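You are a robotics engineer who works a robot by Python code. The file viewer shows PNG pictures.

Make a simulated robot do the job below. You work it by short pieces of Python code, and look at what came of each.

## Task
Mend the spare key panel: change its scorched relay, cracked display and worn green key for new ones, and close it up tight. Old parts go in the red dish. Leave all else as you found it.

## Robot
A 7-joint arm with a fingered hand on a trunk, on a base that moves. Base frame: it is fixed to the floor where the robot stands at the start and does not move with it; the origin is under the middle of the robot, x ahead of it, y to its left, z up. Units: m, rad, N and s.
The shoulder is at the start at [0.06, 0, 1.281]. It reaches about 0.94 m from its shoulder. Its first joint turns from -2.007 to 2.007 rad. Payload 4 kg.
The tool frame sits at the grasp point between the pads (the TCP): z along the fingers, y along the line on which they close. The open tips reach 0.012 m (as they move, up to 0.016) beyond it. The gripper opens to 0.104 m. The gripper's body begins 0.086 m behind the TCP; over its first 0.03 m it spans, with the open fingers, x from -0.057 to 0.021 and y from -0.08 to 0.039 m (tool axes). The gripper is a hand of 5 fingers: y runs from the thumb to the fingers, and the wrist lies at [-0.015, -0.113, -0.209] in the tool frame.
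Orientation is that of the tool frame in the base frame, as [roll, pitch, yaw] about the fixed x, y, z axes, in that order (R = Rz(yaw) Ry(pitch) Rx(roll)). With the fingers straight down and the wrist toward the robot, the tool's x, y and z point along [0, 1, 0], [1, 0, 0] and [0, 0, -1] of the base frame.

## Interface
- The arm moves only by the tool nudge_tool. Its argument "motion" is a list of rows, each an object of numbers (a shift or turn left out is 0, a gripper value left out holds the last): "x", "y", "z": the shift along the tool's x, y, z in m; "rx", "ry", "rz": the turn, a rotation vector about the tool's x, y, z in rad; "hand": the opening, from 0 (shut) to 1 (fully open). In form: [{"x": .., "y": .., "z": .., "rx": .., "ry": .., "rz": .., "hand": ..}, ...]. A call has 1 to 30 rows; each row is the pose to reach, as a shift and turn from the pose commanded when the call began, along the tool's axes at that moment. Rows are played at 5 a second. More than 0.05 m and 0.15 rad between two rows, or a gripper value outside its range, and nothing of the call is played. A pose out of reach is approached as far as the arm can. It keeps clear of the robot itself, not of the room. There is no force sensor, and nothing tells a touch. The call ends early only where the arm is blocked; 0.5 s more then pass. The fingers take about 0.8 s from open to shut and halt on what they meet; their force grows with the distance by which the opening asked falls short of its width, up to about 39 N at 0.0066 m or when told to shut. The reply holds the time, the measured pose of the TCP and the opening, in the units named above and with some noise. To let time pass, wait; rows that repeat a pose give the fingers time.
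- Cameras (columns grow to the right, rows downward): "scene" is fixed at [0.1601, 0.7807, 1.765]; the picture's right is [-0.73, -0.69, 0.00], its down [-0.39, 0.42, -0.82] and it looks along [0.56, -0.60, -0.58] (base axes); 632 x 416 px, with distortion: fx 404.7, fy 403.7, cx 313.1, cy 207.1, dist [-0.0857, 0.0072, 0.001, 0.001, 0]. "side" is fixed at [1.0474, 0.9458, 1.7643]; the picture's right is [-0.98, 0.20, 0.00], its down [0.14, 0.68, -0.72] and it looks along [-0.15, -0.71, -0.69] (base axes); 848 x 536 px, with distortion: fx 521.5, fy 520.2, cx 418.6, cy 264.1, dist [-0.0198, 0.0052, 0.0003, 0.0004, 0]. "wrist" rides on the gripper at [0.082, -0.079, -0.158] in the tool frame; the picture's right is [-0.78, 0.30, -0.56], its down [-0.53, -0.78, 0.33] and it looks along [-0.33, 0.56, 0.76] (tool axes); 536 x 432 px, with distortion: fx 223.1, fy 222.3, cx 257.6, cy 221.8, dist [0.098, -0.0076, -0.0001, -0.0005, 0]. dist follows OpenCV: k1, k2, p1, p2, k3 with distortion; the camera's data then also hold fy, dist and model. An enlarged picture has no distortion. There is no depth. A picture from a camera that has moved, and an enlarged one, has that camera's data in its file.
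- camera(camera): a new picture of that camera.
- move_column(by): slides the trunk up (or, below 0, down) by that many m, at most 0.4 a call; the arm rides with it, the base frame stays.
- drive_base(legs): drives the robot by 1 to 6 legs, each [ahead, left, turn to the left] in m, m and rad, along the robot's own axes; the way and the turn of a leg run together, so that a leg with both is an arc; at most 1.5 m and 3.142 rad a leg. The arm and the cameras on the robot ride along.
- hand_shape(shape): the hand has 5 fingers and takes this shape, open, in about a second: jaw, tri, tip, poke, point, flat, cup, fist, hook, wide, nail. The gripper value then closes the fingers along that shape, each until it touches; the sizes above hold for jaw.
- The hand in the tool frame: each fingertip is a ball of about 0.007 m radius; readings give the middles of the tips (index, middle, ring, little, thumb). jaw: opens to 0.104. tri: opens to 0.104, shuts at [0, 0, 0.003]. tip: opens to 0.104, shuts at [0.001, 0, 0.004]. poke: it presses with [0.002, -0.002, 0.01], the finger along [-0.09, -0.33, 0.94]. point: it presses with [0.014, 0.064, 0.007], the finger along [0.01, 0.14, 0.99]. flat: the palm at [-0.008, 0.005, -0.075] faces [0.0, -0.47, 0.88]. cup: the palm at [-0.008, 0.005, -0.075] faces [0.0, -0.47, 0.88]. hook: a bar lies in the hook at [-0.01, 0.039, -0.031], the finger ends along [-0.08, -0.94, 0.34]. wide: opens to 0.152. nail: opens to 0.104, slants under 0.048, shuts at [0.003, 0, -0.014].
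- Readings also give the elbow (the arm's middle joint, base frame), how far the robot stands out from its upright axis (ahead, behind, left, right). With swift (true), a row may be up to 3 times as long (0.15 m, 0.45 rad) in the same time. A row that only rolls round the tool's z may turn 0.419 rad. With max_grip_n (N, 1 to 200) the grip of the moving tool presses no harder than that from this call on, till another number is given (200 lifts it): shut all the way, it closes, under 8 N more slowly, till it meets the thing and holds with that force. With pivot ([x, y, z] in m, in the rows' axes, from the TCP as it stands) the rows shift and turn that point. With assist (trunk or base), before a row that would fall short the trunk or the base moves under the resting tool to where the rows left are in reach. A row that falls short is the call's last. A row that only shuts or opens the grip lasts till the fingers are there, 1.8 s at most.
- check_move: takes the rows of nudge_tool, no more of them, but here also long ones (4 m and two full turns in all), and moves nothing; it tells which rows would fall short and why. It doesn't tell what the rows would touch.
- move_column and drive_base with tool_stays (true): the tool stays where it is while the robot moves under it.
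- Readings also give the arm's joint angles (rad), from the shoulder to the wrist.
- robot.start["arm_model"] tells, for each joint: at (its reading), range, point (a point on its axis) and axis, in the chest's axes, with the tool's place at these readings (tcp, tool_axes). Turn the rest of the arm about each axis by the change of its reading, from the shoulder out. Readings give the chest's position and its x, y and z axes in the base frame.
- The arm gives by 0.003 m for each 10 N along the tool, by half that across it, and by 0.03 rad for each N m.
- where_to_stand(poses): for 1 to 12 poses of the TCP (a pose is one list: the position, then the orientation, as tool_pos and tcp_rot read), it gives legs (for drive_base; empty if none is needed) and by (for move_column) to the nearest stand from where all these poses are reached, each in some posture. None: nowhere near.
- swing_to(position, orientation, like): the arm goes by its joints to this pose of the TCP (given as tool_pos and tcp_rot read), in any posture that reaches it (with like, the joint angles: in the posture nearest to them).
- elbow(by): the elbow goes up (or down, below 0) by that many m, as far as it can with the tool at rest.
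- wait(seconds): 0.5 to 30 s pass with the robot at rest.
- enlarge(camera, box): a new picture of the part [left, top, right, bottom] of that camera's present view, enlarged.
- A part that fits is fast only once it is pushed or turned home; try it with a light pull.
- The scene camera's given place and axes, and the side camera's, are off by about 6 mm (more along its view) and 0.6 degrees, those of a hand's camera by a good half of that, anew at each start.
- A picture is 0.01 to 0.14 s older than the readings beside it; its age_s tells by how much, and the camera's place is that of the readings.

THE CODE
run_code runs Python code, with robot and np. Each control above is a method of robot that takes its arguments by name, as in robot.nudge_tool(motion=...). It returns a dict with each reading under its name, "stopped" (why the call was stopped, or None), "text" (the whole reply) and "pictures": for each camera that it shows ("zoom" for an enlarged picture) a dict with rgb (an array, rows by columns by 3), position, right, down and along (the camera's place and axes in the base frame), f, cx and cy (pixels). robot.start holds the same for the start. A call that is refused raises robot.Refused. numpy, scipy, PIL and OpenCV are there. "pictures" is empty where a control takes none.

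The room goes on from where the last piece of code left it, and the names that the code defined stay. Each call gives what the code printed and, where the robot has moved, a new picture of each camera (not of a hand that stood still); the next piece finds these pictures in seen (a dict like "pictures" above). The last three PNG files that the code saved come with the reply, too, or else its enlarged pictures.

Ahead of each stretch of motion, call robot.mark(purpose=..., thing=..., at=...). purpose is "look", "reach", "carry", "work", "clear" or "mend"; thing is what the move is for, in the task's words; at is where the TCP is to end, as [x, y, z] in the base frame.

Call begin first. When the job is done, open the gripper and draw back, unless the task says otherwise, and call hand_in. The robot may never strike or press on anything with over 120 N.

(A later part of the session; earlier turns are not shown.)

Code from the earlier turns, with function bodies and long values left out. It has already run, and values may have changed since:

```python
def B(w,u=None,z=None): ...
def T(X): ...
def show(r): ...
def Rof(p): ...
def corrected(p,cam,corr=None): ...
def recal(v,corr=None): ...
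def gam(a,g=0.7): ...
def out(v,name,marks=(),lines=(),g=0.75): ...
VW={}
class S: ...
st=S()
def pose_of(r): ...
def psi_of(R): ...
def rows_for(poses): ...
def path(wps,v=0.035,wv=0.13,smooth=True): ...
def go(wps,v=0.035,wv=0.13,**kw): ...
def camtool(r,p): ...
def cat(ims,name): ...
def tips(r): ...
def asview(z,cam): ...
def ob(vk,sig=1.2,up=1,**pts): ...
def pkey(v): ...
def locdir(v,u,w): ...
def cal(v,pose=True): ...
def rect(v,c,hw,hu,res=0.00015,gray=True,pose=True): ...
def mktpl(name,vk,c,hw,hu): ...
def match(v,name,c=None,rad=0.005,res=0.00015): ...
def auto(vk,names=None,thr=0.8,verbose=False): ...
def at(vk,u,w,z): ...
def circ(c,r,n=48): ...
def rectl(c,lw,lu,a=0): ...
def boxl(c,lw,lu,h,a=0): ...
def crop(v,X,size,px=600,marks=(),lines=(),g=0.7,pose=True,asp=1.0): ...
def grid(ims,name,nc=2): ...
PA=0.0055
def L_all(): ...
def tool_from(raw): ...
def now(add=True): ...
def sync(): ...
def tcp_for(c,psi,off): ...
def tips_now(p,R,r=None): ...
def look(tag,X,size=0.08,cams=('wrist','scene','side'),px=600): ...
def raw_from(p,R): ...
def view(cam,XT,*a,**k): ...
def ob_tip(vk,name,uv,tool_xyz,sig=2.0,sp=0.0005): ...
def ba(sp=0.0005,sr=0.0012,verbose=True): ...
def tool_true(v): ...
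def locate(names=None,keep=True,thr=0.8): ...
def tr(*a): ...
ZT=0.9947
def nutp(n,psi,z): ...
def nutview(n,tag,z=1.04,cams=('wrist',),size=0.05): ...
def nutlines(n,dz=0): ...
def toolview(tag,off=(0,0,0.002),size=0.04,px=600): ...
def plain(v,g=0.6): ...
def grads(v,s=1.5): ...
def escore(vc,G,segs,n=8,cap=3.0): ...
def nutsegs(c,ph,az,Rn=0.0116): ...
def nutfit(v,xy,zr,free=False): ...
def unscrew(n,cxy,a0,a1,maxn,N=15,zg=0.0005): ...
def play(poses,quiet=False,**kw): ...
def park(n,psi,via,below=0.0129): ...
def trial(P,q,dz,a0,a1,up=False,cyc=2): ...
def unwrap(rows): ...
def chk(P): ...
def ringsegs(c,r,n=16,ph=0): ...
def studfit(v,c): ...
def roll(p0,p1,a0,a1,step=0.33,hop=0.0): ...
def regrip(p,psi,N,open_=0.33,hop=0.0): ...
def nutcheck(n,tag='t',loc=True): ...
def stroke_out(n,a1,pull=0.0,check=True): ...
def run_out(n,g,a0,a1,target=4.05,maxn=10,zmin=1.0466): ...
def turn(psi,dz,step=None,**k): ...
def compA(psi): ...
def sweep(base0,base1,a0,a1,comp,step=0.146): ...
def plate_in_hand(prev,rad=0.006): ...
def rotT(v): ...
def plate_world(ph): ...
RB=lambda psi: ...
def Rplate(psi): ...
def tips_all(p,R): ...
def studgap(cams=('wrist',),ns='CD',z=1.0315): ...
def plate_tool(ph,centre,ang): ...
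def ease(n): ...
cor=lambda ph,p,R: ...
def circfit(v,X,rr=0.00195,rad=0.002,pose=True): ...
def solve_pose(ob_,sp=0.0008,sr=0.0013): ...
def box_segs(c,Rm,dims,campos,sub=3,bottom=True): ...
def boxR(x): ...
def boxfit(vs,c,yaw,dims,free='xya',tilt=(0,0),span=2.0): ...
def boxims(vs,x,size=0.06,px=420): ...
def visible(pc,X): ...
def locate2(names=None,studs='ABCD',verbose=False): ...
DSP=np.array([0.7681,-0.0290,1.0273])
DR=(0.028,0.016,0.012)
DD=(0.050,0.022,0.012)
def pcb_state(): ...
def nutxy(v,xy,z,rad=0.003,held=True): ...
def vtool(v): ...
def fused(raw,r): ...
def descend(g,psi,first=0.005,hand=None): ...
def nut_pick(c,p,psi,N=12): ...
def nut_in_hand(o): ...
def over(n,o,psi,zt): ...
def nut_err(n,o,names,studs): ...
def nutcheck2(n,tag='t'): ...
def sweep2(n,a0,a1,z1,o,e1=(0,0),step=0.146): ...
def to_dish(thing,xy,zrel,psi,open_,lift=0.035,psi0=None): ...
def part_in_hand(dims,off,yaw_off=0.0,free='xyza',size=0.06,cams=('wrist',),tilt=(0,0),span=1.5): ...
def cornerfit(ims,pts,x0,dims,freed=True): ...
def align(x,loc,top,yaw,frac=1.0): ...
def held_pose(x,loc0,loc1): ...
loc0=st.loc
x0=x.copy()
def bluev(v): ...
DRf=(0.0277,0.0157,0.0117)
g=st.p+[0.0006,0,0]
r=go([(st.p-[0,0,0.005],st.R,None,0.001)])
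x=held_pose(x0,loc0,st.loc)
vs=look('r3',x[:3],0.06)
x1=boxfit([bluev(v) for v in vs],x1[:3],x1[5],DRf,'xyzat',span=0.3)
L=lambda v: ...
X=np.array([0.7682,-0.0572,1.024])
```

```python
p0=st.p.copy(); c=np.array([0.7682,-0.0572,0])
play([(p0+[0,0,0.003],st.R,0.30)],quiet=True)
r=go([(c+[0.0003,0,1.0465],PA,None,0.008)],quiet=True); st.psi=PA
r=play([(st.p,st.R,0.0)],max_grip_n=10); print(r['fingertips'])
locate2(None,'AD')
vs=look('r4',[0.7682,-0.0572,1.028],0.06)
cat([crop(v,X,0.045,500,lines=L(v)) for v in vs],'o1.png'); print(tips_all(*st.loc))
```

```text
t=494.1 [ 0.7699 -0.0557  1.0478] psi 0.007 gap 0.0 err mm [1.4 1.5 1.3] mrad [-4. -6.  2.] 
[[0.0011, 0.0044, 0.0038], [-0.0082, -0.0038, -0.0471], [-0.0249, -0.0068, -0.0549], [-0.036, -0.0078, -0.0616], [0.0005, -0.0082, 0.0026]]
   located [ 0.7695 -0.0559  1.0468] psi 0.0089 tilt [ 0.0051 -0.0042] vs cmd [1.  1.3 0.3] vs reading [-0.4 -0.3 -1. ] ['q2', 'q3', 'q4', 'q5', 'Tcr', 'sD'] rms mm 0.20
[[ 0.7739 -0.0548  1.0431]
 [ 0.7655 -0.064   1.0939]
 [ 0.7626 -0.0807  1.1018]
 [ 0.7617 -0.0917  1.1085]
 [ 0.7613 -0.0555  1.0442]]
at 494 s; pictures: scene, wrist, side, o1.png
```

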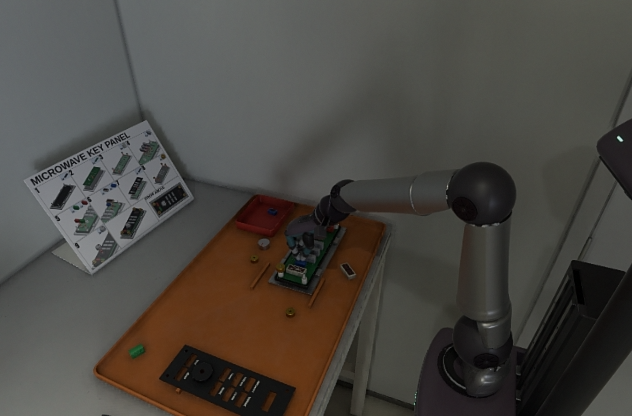

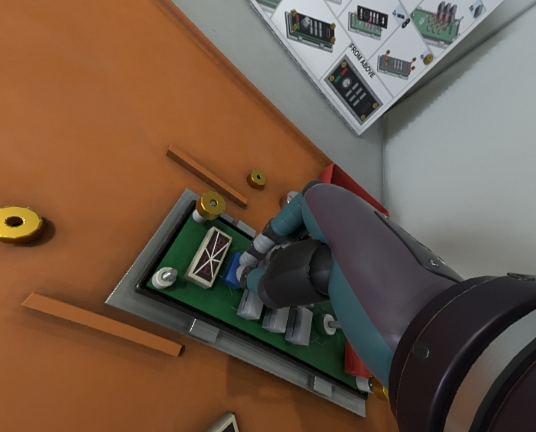

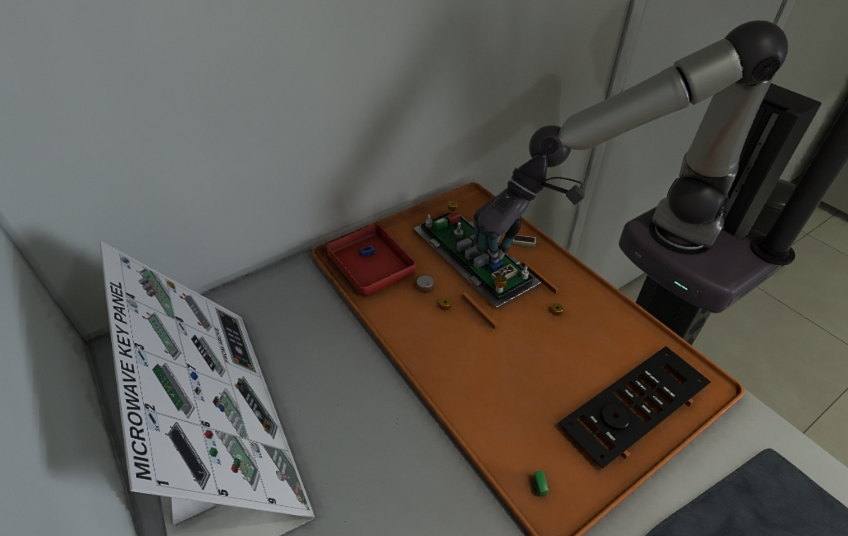

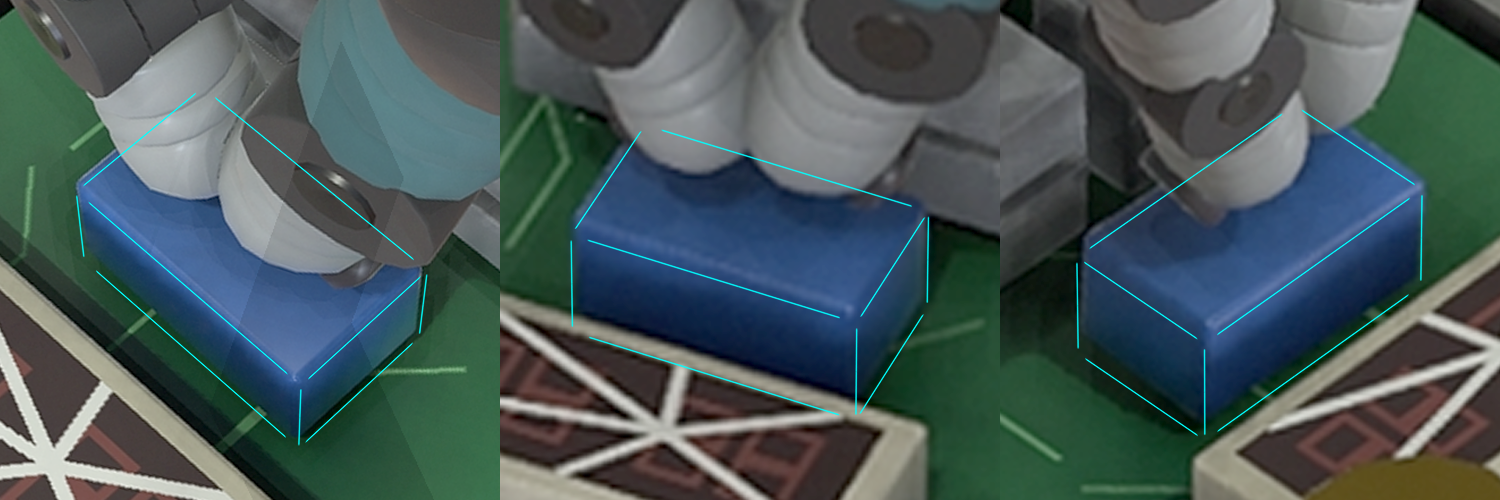

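```python
g=st.p+[0.0,-0.0018,0]
r=go([([g[0],g[1],1.041],PA,None,0.003),([g[0],g[1],1.031],PA,None,0.002)]); print(r['fingertips'])
locate2(None,'AD')
vs=look('r4',[0.7682,-0.0572,1.028],0.06)
cat([crop(v,X,0.045,500,lines=L(v)) for v in vs],'o1.png'); print(tips_all(*st.loc))
```

```text
t=495.9 [ 0.7692 -0.0585  1.0386] psi 0.005 gap 0.0 err mm [0.7 0.5 7.6] mrad [ 3. -1. -0.] 
[[0.0029, -0.001, 0.003], [-0.0092, -0.0045, -0.0476], [-0.025, -0.0062, -0.0561], [-0.0375, -0.0081, -0.0634], [-0.0078, -0.0022, 0.0013]]
   located [ 0.7691 -0.0589  1.0374] psi 0.0063 tilt [0.001  0.0008] vs cmd [0.6 0.1 6.4] vs reading [-0.1 -0.4 -1.2] ['q2', 'q3', 'q4', 'q5', 'Tcr'] rms mm 0.12
[[ 0.7681 -0.056   1.0344]
 [ 0.7646 -0.0682  1.085 ]
 [ 0.763  -0.084   1.0935]
 [ 0.7612 -0.0965  1.1008]
 [ 0.767  -0.0667  1.0361]]
at 496 s; pictures: scene, wrist, side, o1.png
```

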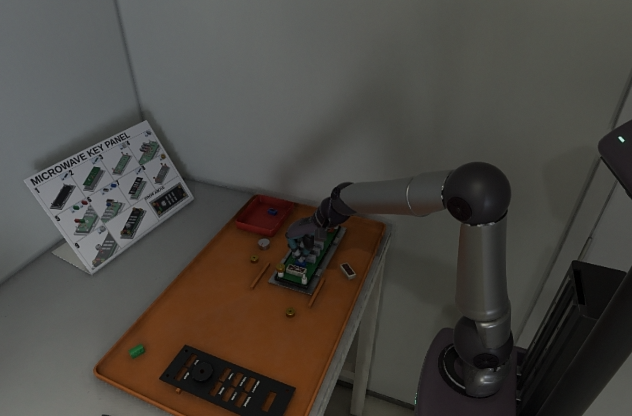

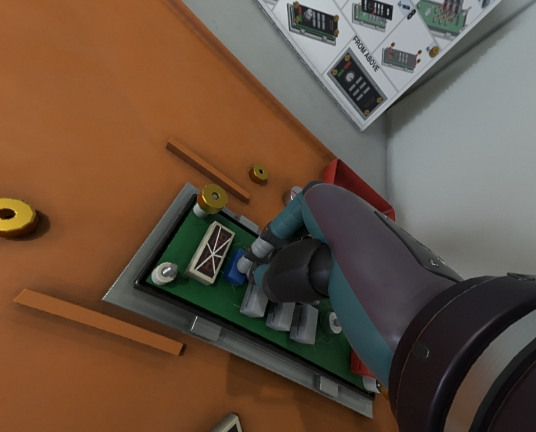

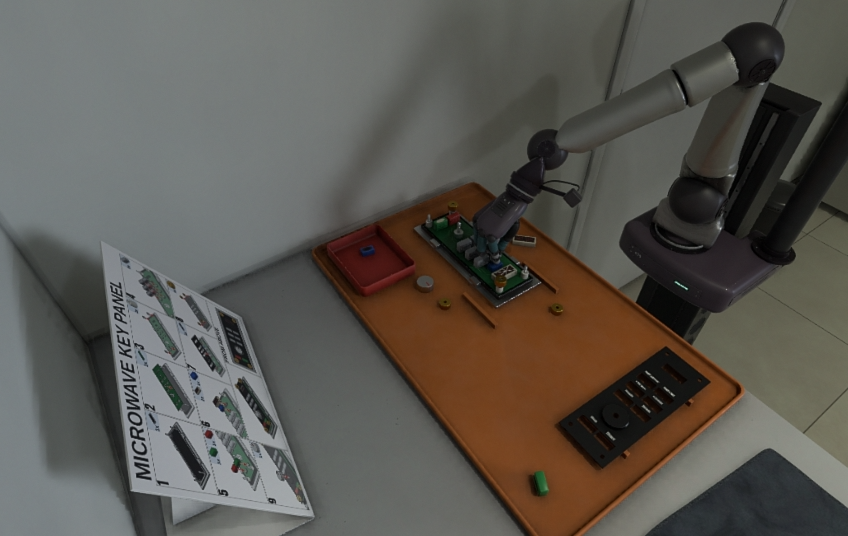

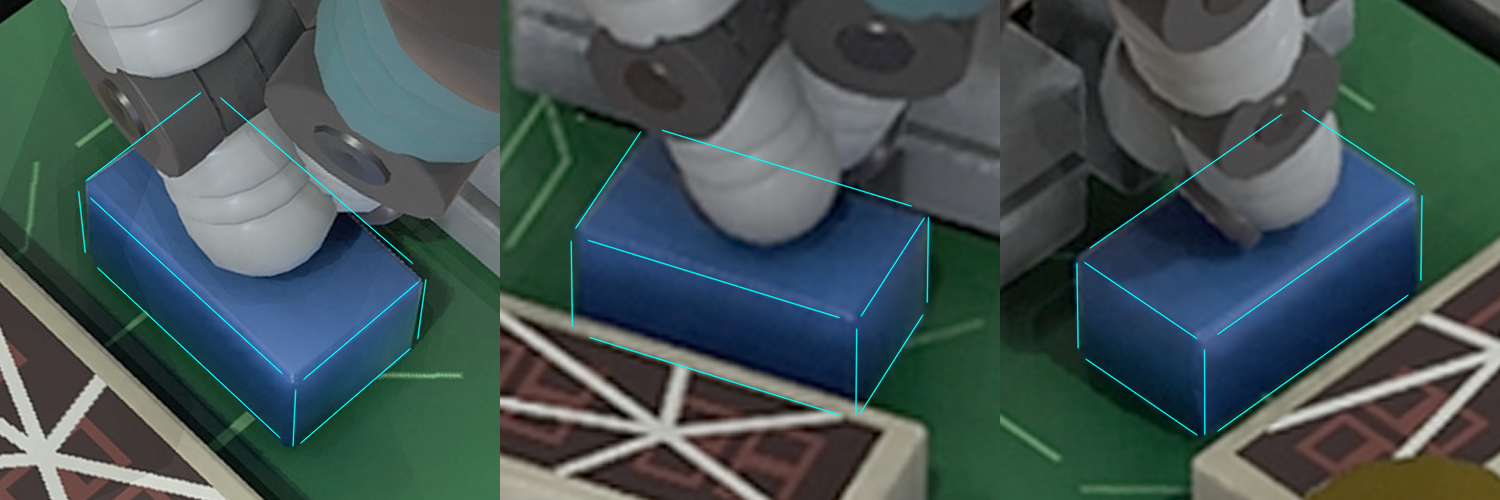

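```python
g=np.array([0.7688,-0.0575,1.0275])
r=go([([g[0],st.p[1],1.043],PA,None,0.006)],quiet=True)
play([(np.array([g[0],g[1],1.044]),st.R,0.34)]*2,quiet=True)
descend(g,PA); r=play([(st.p,st.R,0.0)],max_grip_n=18)
r=go([(g+[0,0,0.005],PA,None,0.0017)])
vs=look('r5',[0.7682,-0.0572,1.03],0.07)
grid([crop(v,X+[0,0,0.002],0.06,450,lines=L(v)) for v in vs]+pcb_state(),'o1.png',3)
```

```text
t=500.3 [ 0.7688 -0.0569  1.0282] psi 0.005 gap 0.0241 err mm [-0.   0.6  0.7] mrad [ 1.  2. -0.] 
t=501.5 [ 0.7686 -0.0582  1.033 ] psi 0.007 gap 0.0224 err mm [-0.2 -0.7  0.5] mrad [1. 1. 2.]
at 502 s; pictures: scene, wrist, side, o1.png
```

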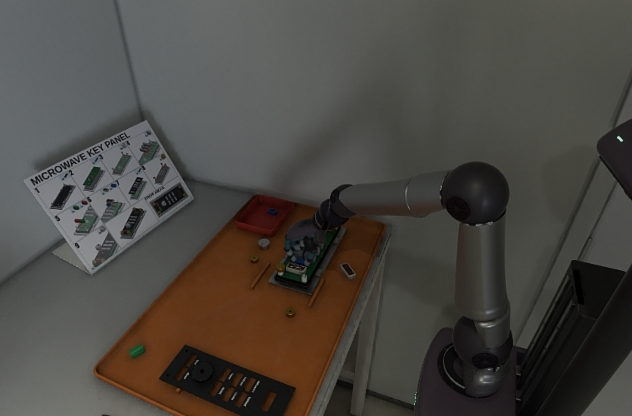

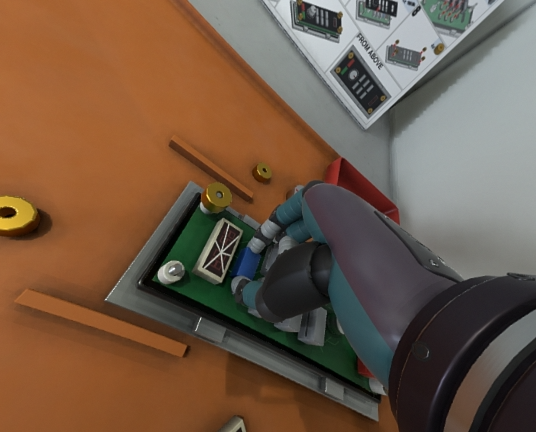

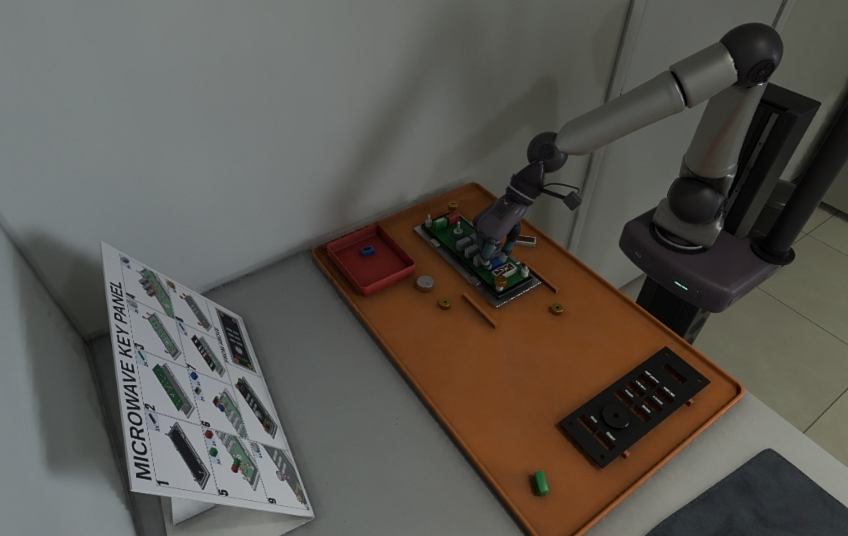

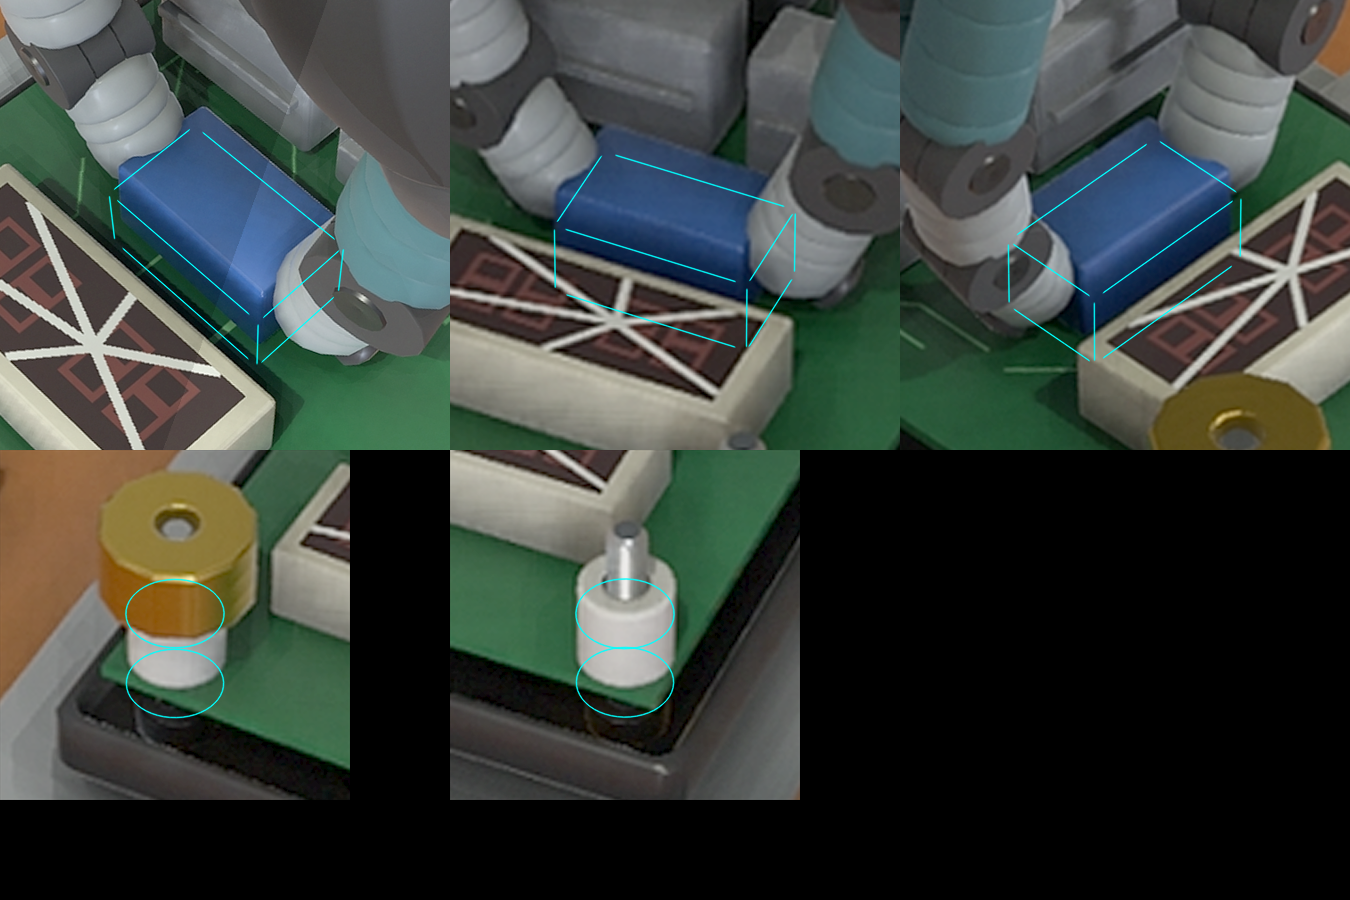

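```python
r=go([(g-[0,0,0.0008],PA,None,0.002)],quiet=True)
robot.mark(purpose='clear',thing='new relay',at=B(g+[0,0,0.02]).tolist())
play([(st.p,st.R,0.36)],quiet=True)
GD=np.array([0.7688,-0.0298,1.0272])
robot.mark(purpose='reach',thing='cracked display',at=B(GD).tolist())
r=go([(g+[0,0,0.015],PA,0.42,0.008),(GD+[0,-0.008,0.018],PA,0.56,0.012),(GD+[0,0,0.0155],PA,0.59,0.008)])
locate2(None,'AD')
vs=look('d0',DSP,0.09); x=boxfit(vs,DSP,PA,DD,'xya'); print(tips_all(*st.loc))
vr=look('r6',[0.7682,-0.0572,1.03],0.06)
grid(boxims(vs,x,0.085,500)+[crop(v,X,0.045,500,lines=L(v)) for v in vr],'o1.png',3)
```

```text
t=505.7 [ 0.7689 -0.0302  1.0434] psi 0.007 gap 0.0612 err mm [ 0.1 -0.4  0.7] mrad [-1. -1.  2.] 
   located [ 0.7695 -0.0296  1.0418] psi 0.0053 tilt [-0.0007  0.0001] vs cmd [ 0.7  0.2 -0.9] vs reading [ 0.6  0.6 -1.6] ['Tcr', 'sD'] rms mm 0.12
   box top [ 0.7685 -0.0293  1.0273] tilt [0. 0.] yaw 0.0071 dims [50. 22. 12.] score 2.46
[[ 0.8062 -0.0293  1.0379]
 [ 0.7643 -0.0384  1.0903]
 [ 0.7632 -0.0541  1.0973]
 [ 0.7613 -0.0654  1.1042]
 [ 0.7306 -0.0296  1.0388]]
at 506 s; pictures: scene, wrist, side, o1.png
```

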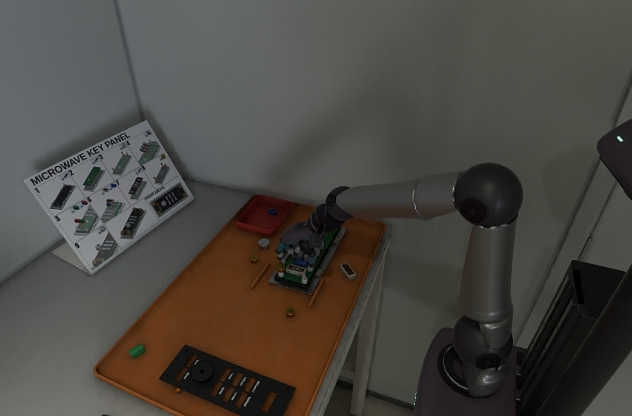

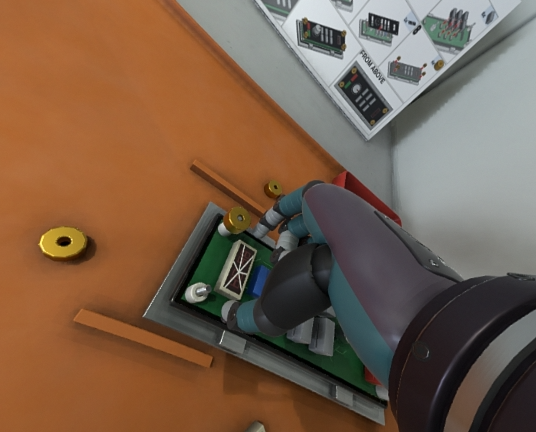

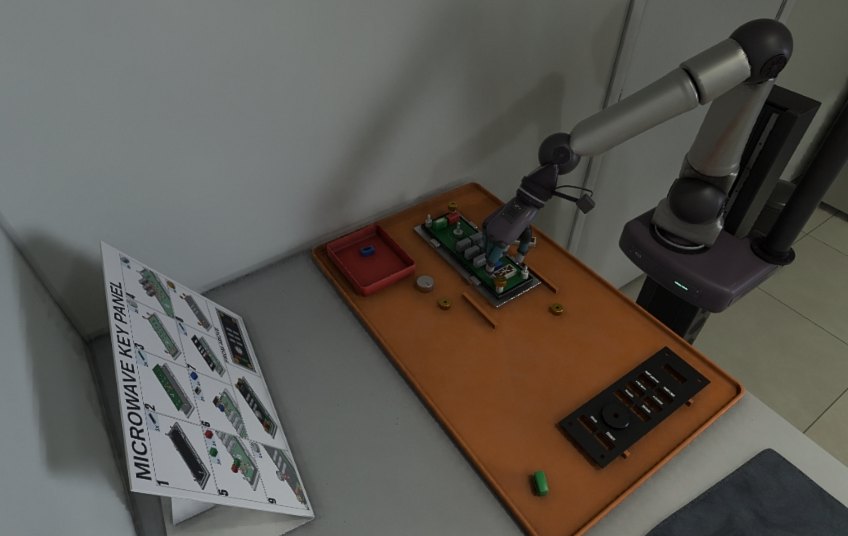

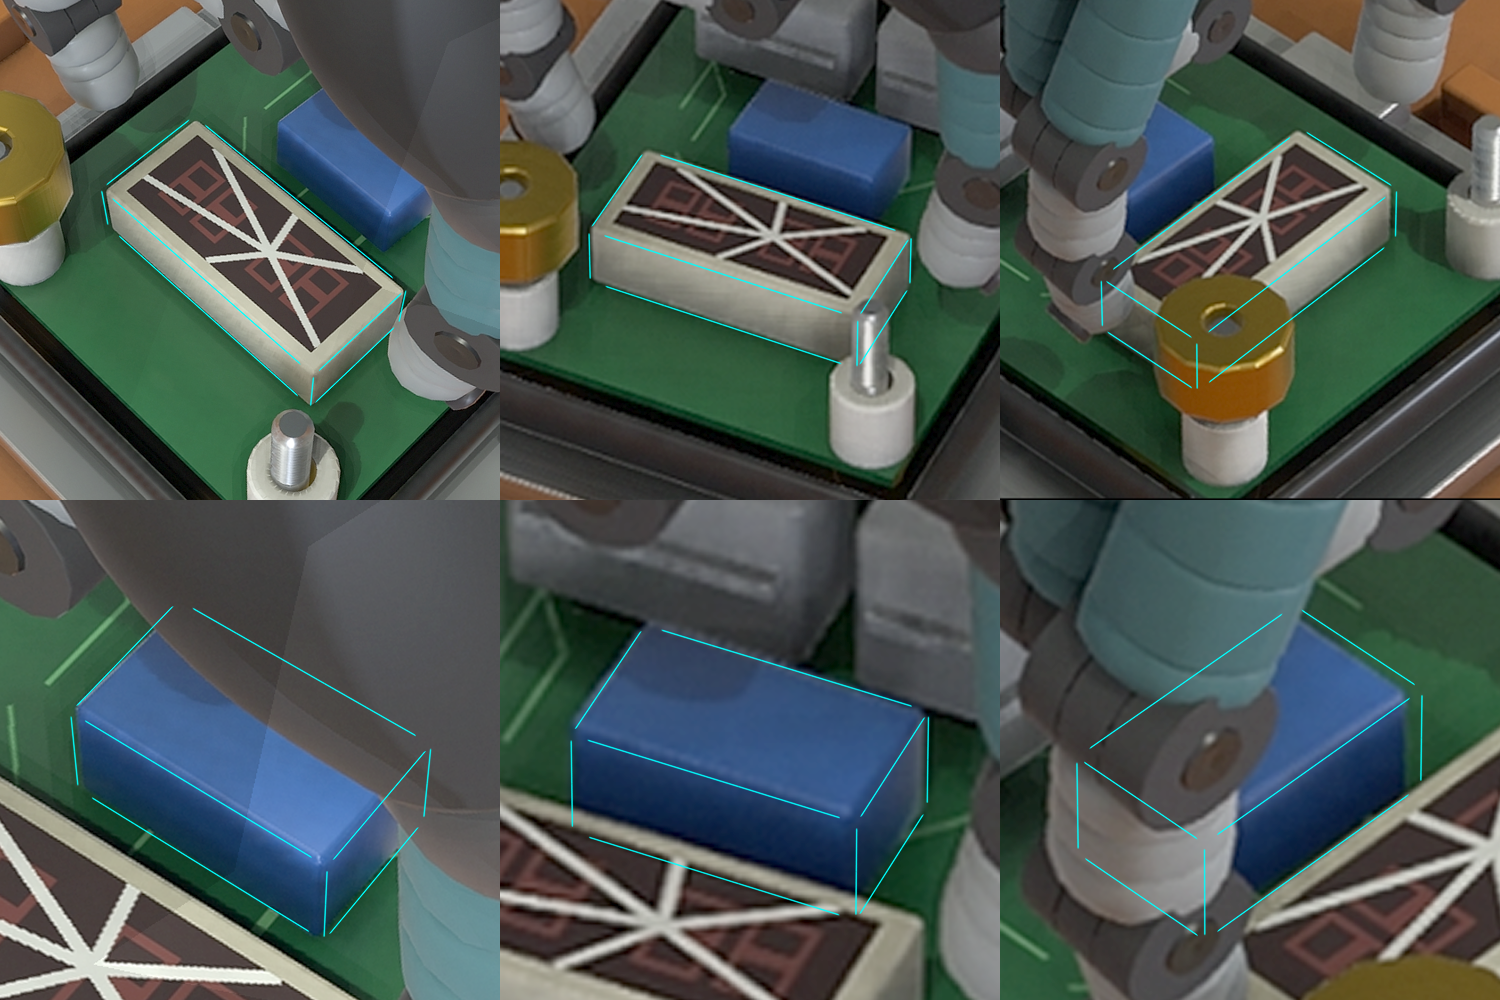

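```python
descend(GD,PA,hand=0.56)
r=play([(st.p,st.R,0.0)],max_grip_n=30)
robot.mark(purpose='work',thing='cracked display',at=B(GD+[0,0,0.018]).tolist())
r=go([(GD+[0,0,0.006],PA,None,0.002),(GD+[0,0,0.017],PA,None,0.0012)])
vs=look('d1',DSP+[0,0,0.007],0.1)
grid([crop(v,DSP+[0,0,0.003],0.09,450) for v in vs]+pcb_state(),'o1.png',3); print(r['fingertips'])
```

```text
t=508.0 [ 0.7682 -0.0319  1.0278] psi 0.002 gap 0.0419 err mm [-0.6 -2.1  0.6] mrad [ 3.  1. -3.] 
t=510.9 [ 0.7702 -0.0289  1.0452] psi 0.006 gap 0.0377 err mm [1.4 0.9 1. ] mrad [ 1. -1.  1.] 
[[-0.0018, 0.0292, 0.0031], [-0.0089, -0.0014, -0.0585], [-0.0249, -0.004, -0.0664], [-0.0373, -0.0048, -0.0715], [-0.0002, -0.0293, 0.0027]]
at 511 s; pictures: scene, wrist, side, o1.png
```

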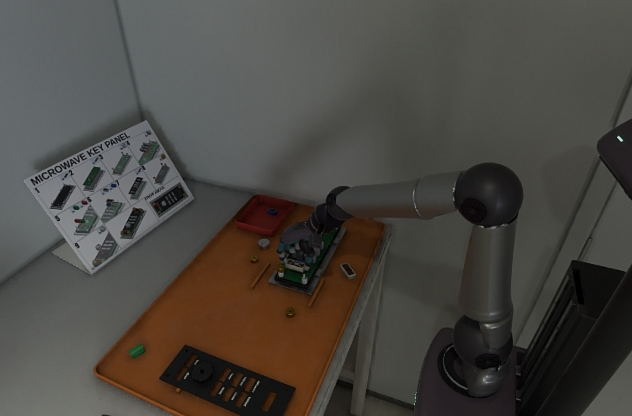

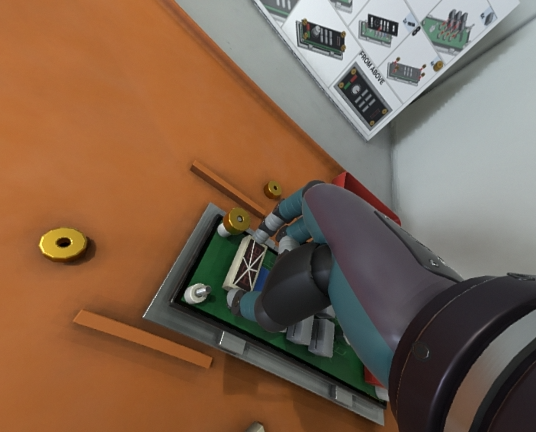

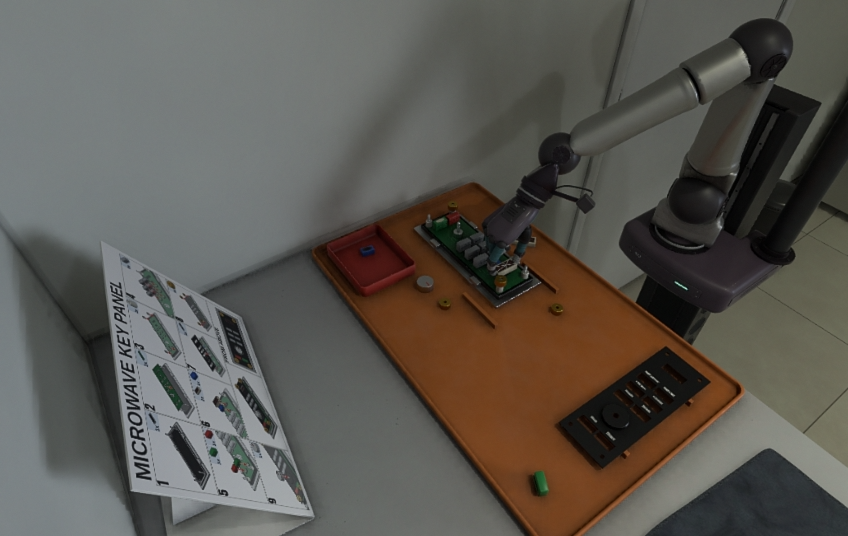

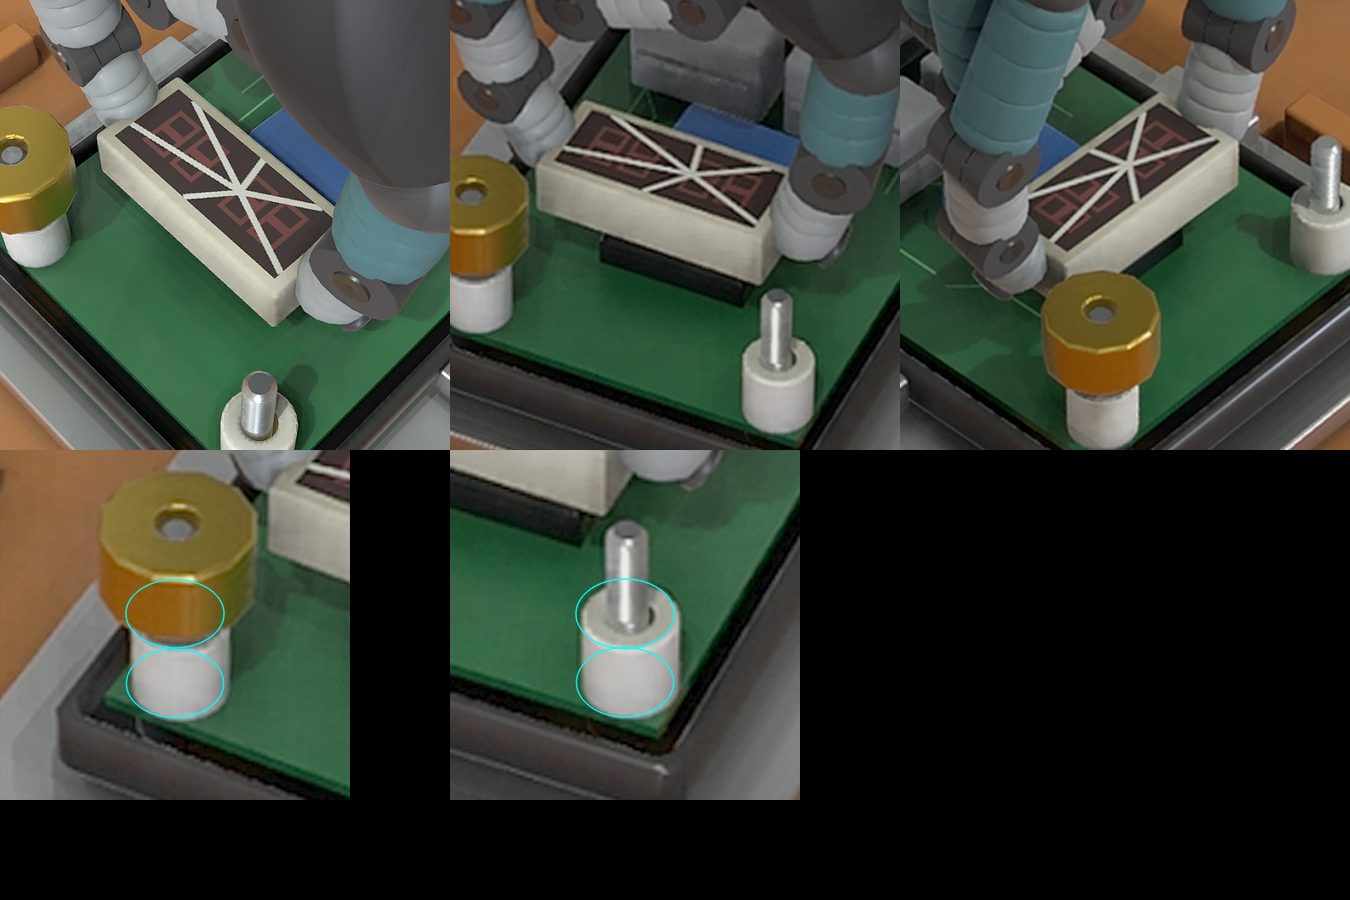

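```python
def to_dish(thing,xy,zrel,psi,first=0.012,side=(0,0)):
    p0=st.p.copy(); g=np.array([*xy,zrel]); a0=st.psi
    robot.mark(purpose='carry',thing=thing,at=B(g).tolist())
    up=np.array([p0[0],p0[1],1.08]); top=np.array([*xy,1.065]); d=top-up
    wps=[(p0+[side[0],side[1],first],a0,None,0.012),(up+d*0.06,a0+(psi-a0)*0.05,None,0.025),(top-d*0.06,psi),(g+[0,0,0.02],psi,None,0.025),(g+[0,0,0.004],psi,None,0.01),(g,psi,None,0.004)]
    print(chk(path(wps,wv=0.145))); r=go(wps,wv=0.145); st.psi=psi
    return r
r=to_dish('cracked display',(0.957,-0.226),1.0118,-0.12,first=0.018,side=(0,-0.002))
X=st.p-[0,0,0.008]
ims=[crop(view(c,X,0.14,500),X,0.12,450) for c in ('wrist','side')]
X=np.array([0.7684,-0.029,1.0213])
vs=look('h1',X,0.06,cams=('scene','side'))
xh=boxfit(vs,X-[0,0,0.001],PA,(0.030,0.006,0.005),'xyzd',span=1.5)
ims+=[crop(v,X-[0,0,0.003],0.05,450,g=0.45) for v in vs]+[crop(v,X-[0,0,0.003],0.05,450,g=0.45,lines=list(box_segs(xh[:3],boxR(xh[3:6]),xh[6:],T(v['position'])))) for v in vs]
X=np.array([0.649,-0.097,ZT+0.012])
vs=look('nd2',X,0.08,cams=('scene','side'))
xd=boxfit(vs,X,np.radians(134.5),DD,'xya',span=4); ims+=boxims(vs+[VW['ndwr']],xd,0.07,450)
grid(ims,'o1.png',3)
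```

```text
every row is in reach
t=514.8 [ 0.9577 -0.2235  1.012 ] psi -0.115 gap 0.0 err mm [0.7 2.5 0.2] mrad [ 1. -1.  5.] 
   box top [ 0.7646 -0.0279  1.0198] tilt [0. 0.] yaw 0.0055 dims [34.4  7.   5. ] score 0.74
   box top [ 0.6488 -0.0978  1.0067] tilt [0. 0.] yaw 2.3649 dims [50. 22. 12.] score 1.43
at 515 s; pictures: scene, wrist, side, o1.png
```

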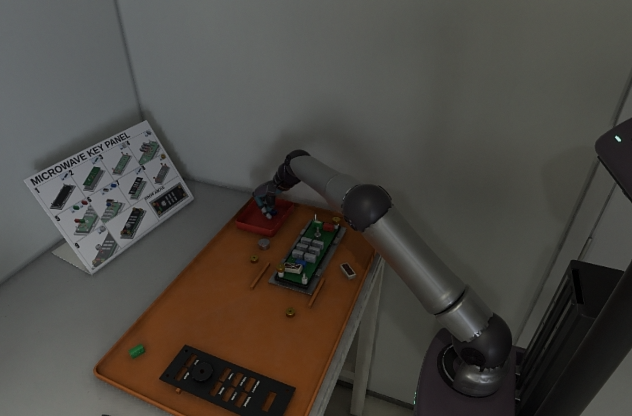

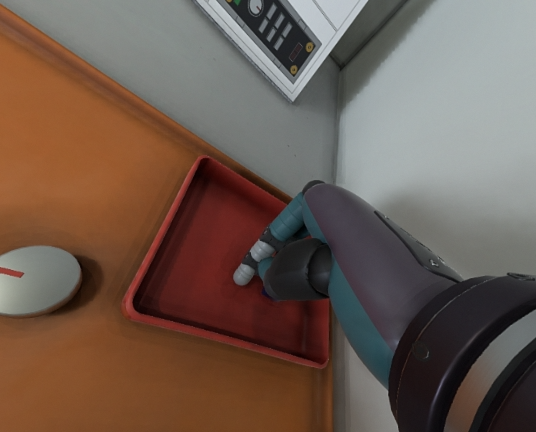

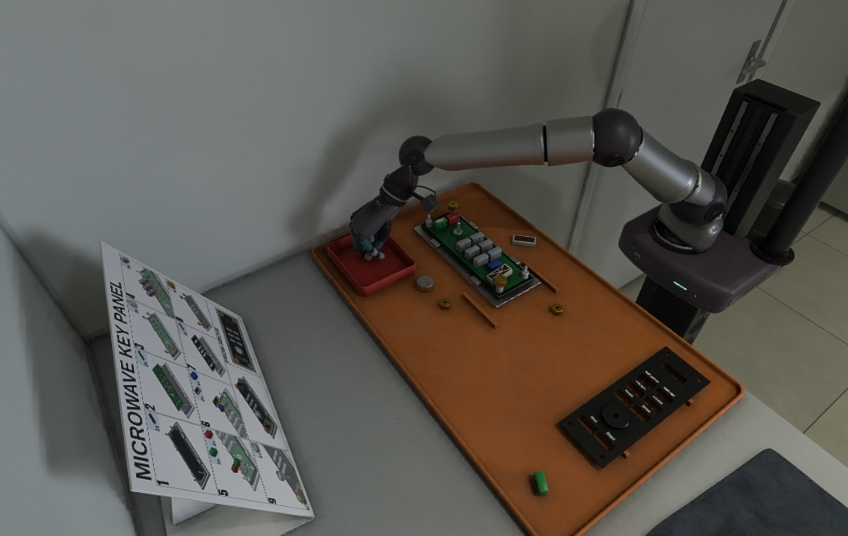

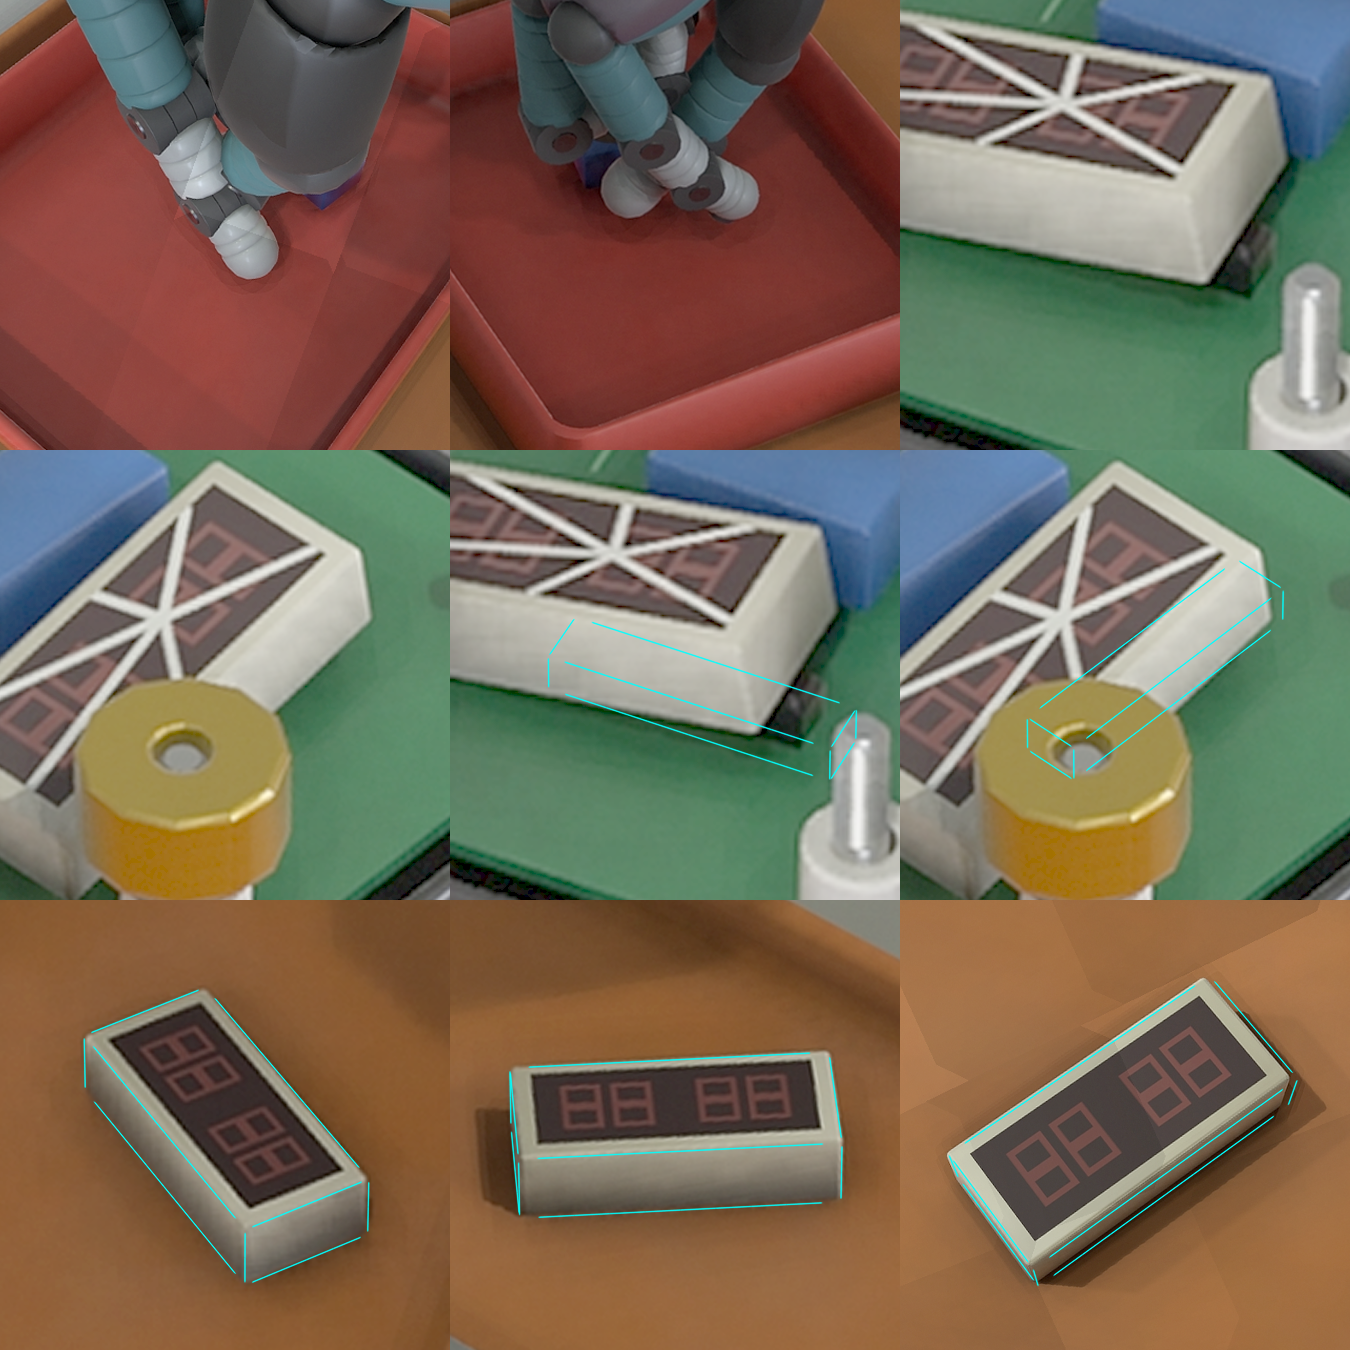

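```python
X=np.array([0.777,-0.029,1.026])
vs=look('d2',X,0.1,cams=('scene','side'))
ims=[crop(v,X,0.08,750,g=0.55) for v in vs]; cat(ims,'o1.png'); print(r['fingertips'])
```

```text
[[0.0042, -0.0138, -0.0043], [-0.0092, 0.0002, -0.055], [-0.0248, -0.0049, -0.0653], [-0.0372, -0.0064, -0.0712], [-0.0056, 0.0108, -0.0042]]
at 515 s; pictures: o1.png
```

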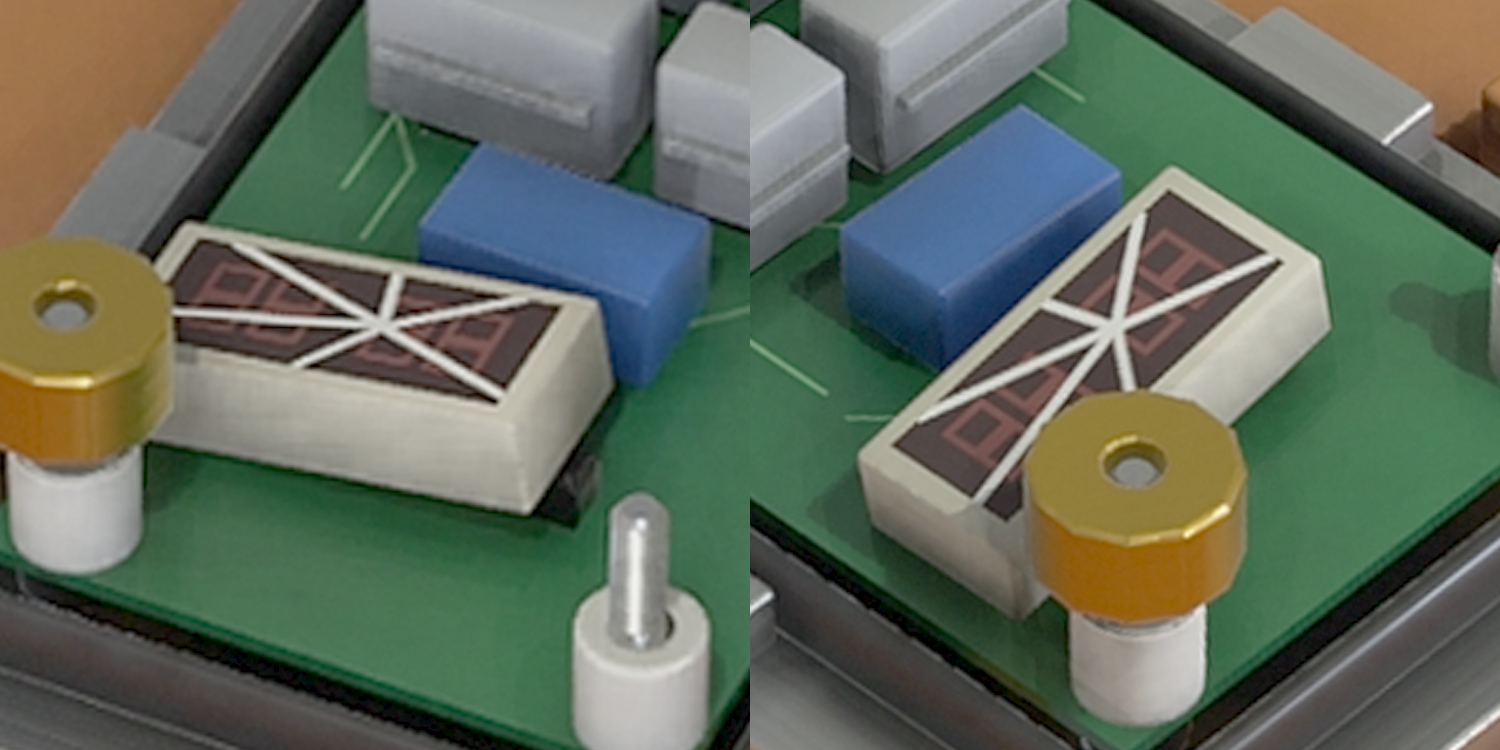

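```python
pts=[(0,1,-1,0,(190,221)),(0,-1,-1,0,(597,298)),(0,-1,1,0,(515,423)),(0,-1,1,1,(530,514)),(0,-1,-1,1,(613,385)),
(1,-1,-1,0,(423,166)),(1,-1,1,0,(568,262)),(1,-1,1,1,(582,325)),(1,1,-1,0,(108,460)),(1,1,-1,1,(122,527)),(1,1,1,1,(272,620))]
xo=cornerfit(ims,pts,np.r_[0.778,-0.029,1.03,0,0.1,0],DD); cat(boxims(vs,xo,0.08,600),'o1.png')
Rb=boxR(xo[3:6]); print([ (xo[:3]+Rb@np.array([a*0.025,b*0.011,-h*0.012])).round(4) for a in(1,-1) for b in(1,-1) for h in (0,1)])
```

```text
[ 0.781  -0.0305  1.0306  0.0155  0.178   0.0119  0.0004] res px [-4.  6.  2.  2. -2.  3. -1. -3.  1. -0. -3. -0.  1. -5. -0.  1. -1. -2.  2. -2. -1.  1.]
[array([ 0.8055, -0.0191,  1.0263]), array([ 0.8034, -0.0189,  1.0145]), array([ 0.8057, -0.0411,  1.026 ]), array([ 0.8036, -0.0409,  1.0141]), array([ 0.7563, -0.0198,  1.0352]), array([ 0.7541, -0.0196,  1.0234]), array([ 0.7565, -0.0418,  1.0348]), array([ 0.7544, -0.0416,  1.023 ])]
at 515 s; pictures: o1.png
```

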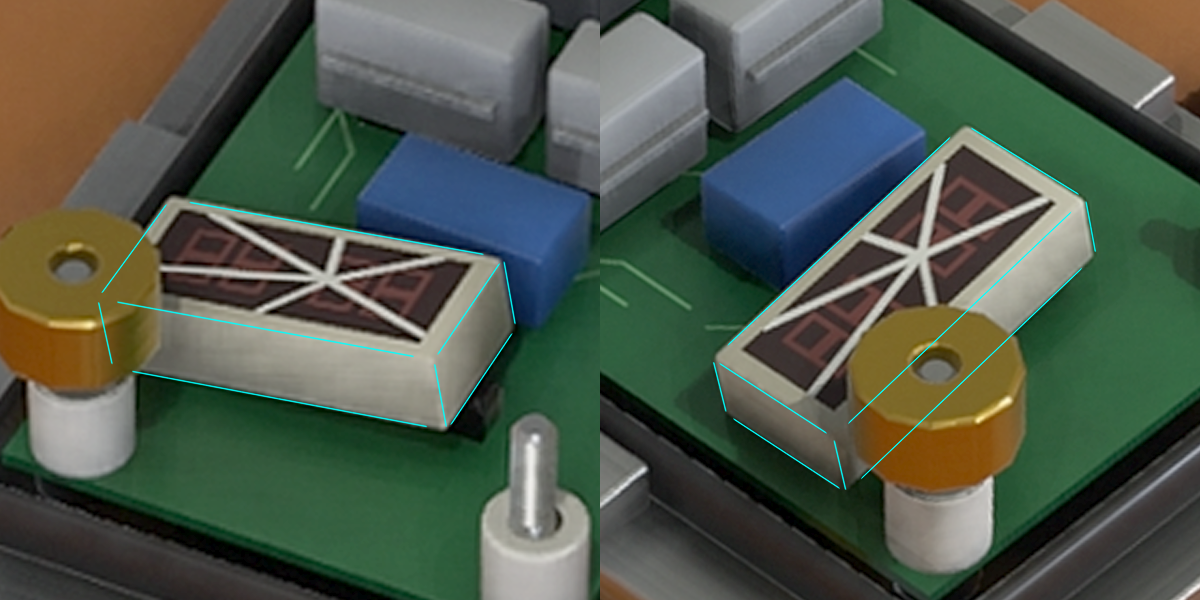

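```python
X=np.array([0.805,-0.02,1.014])
vs=look('rim',X,0.1,cams=('scene','side'))
Ls=[rectl(np.array([0.7686,-0.1254,z]),w_,l_,PA) for z,w_,l_ in ((1.0153,0.082,0.258),(1.0135,0.092,0.268))]
cat([crop(v,X,0.08,750,g=0.45,lines=Ls) for v in vs],'o1.png')
```

```text
at 515 s; pictures: o1.png
```

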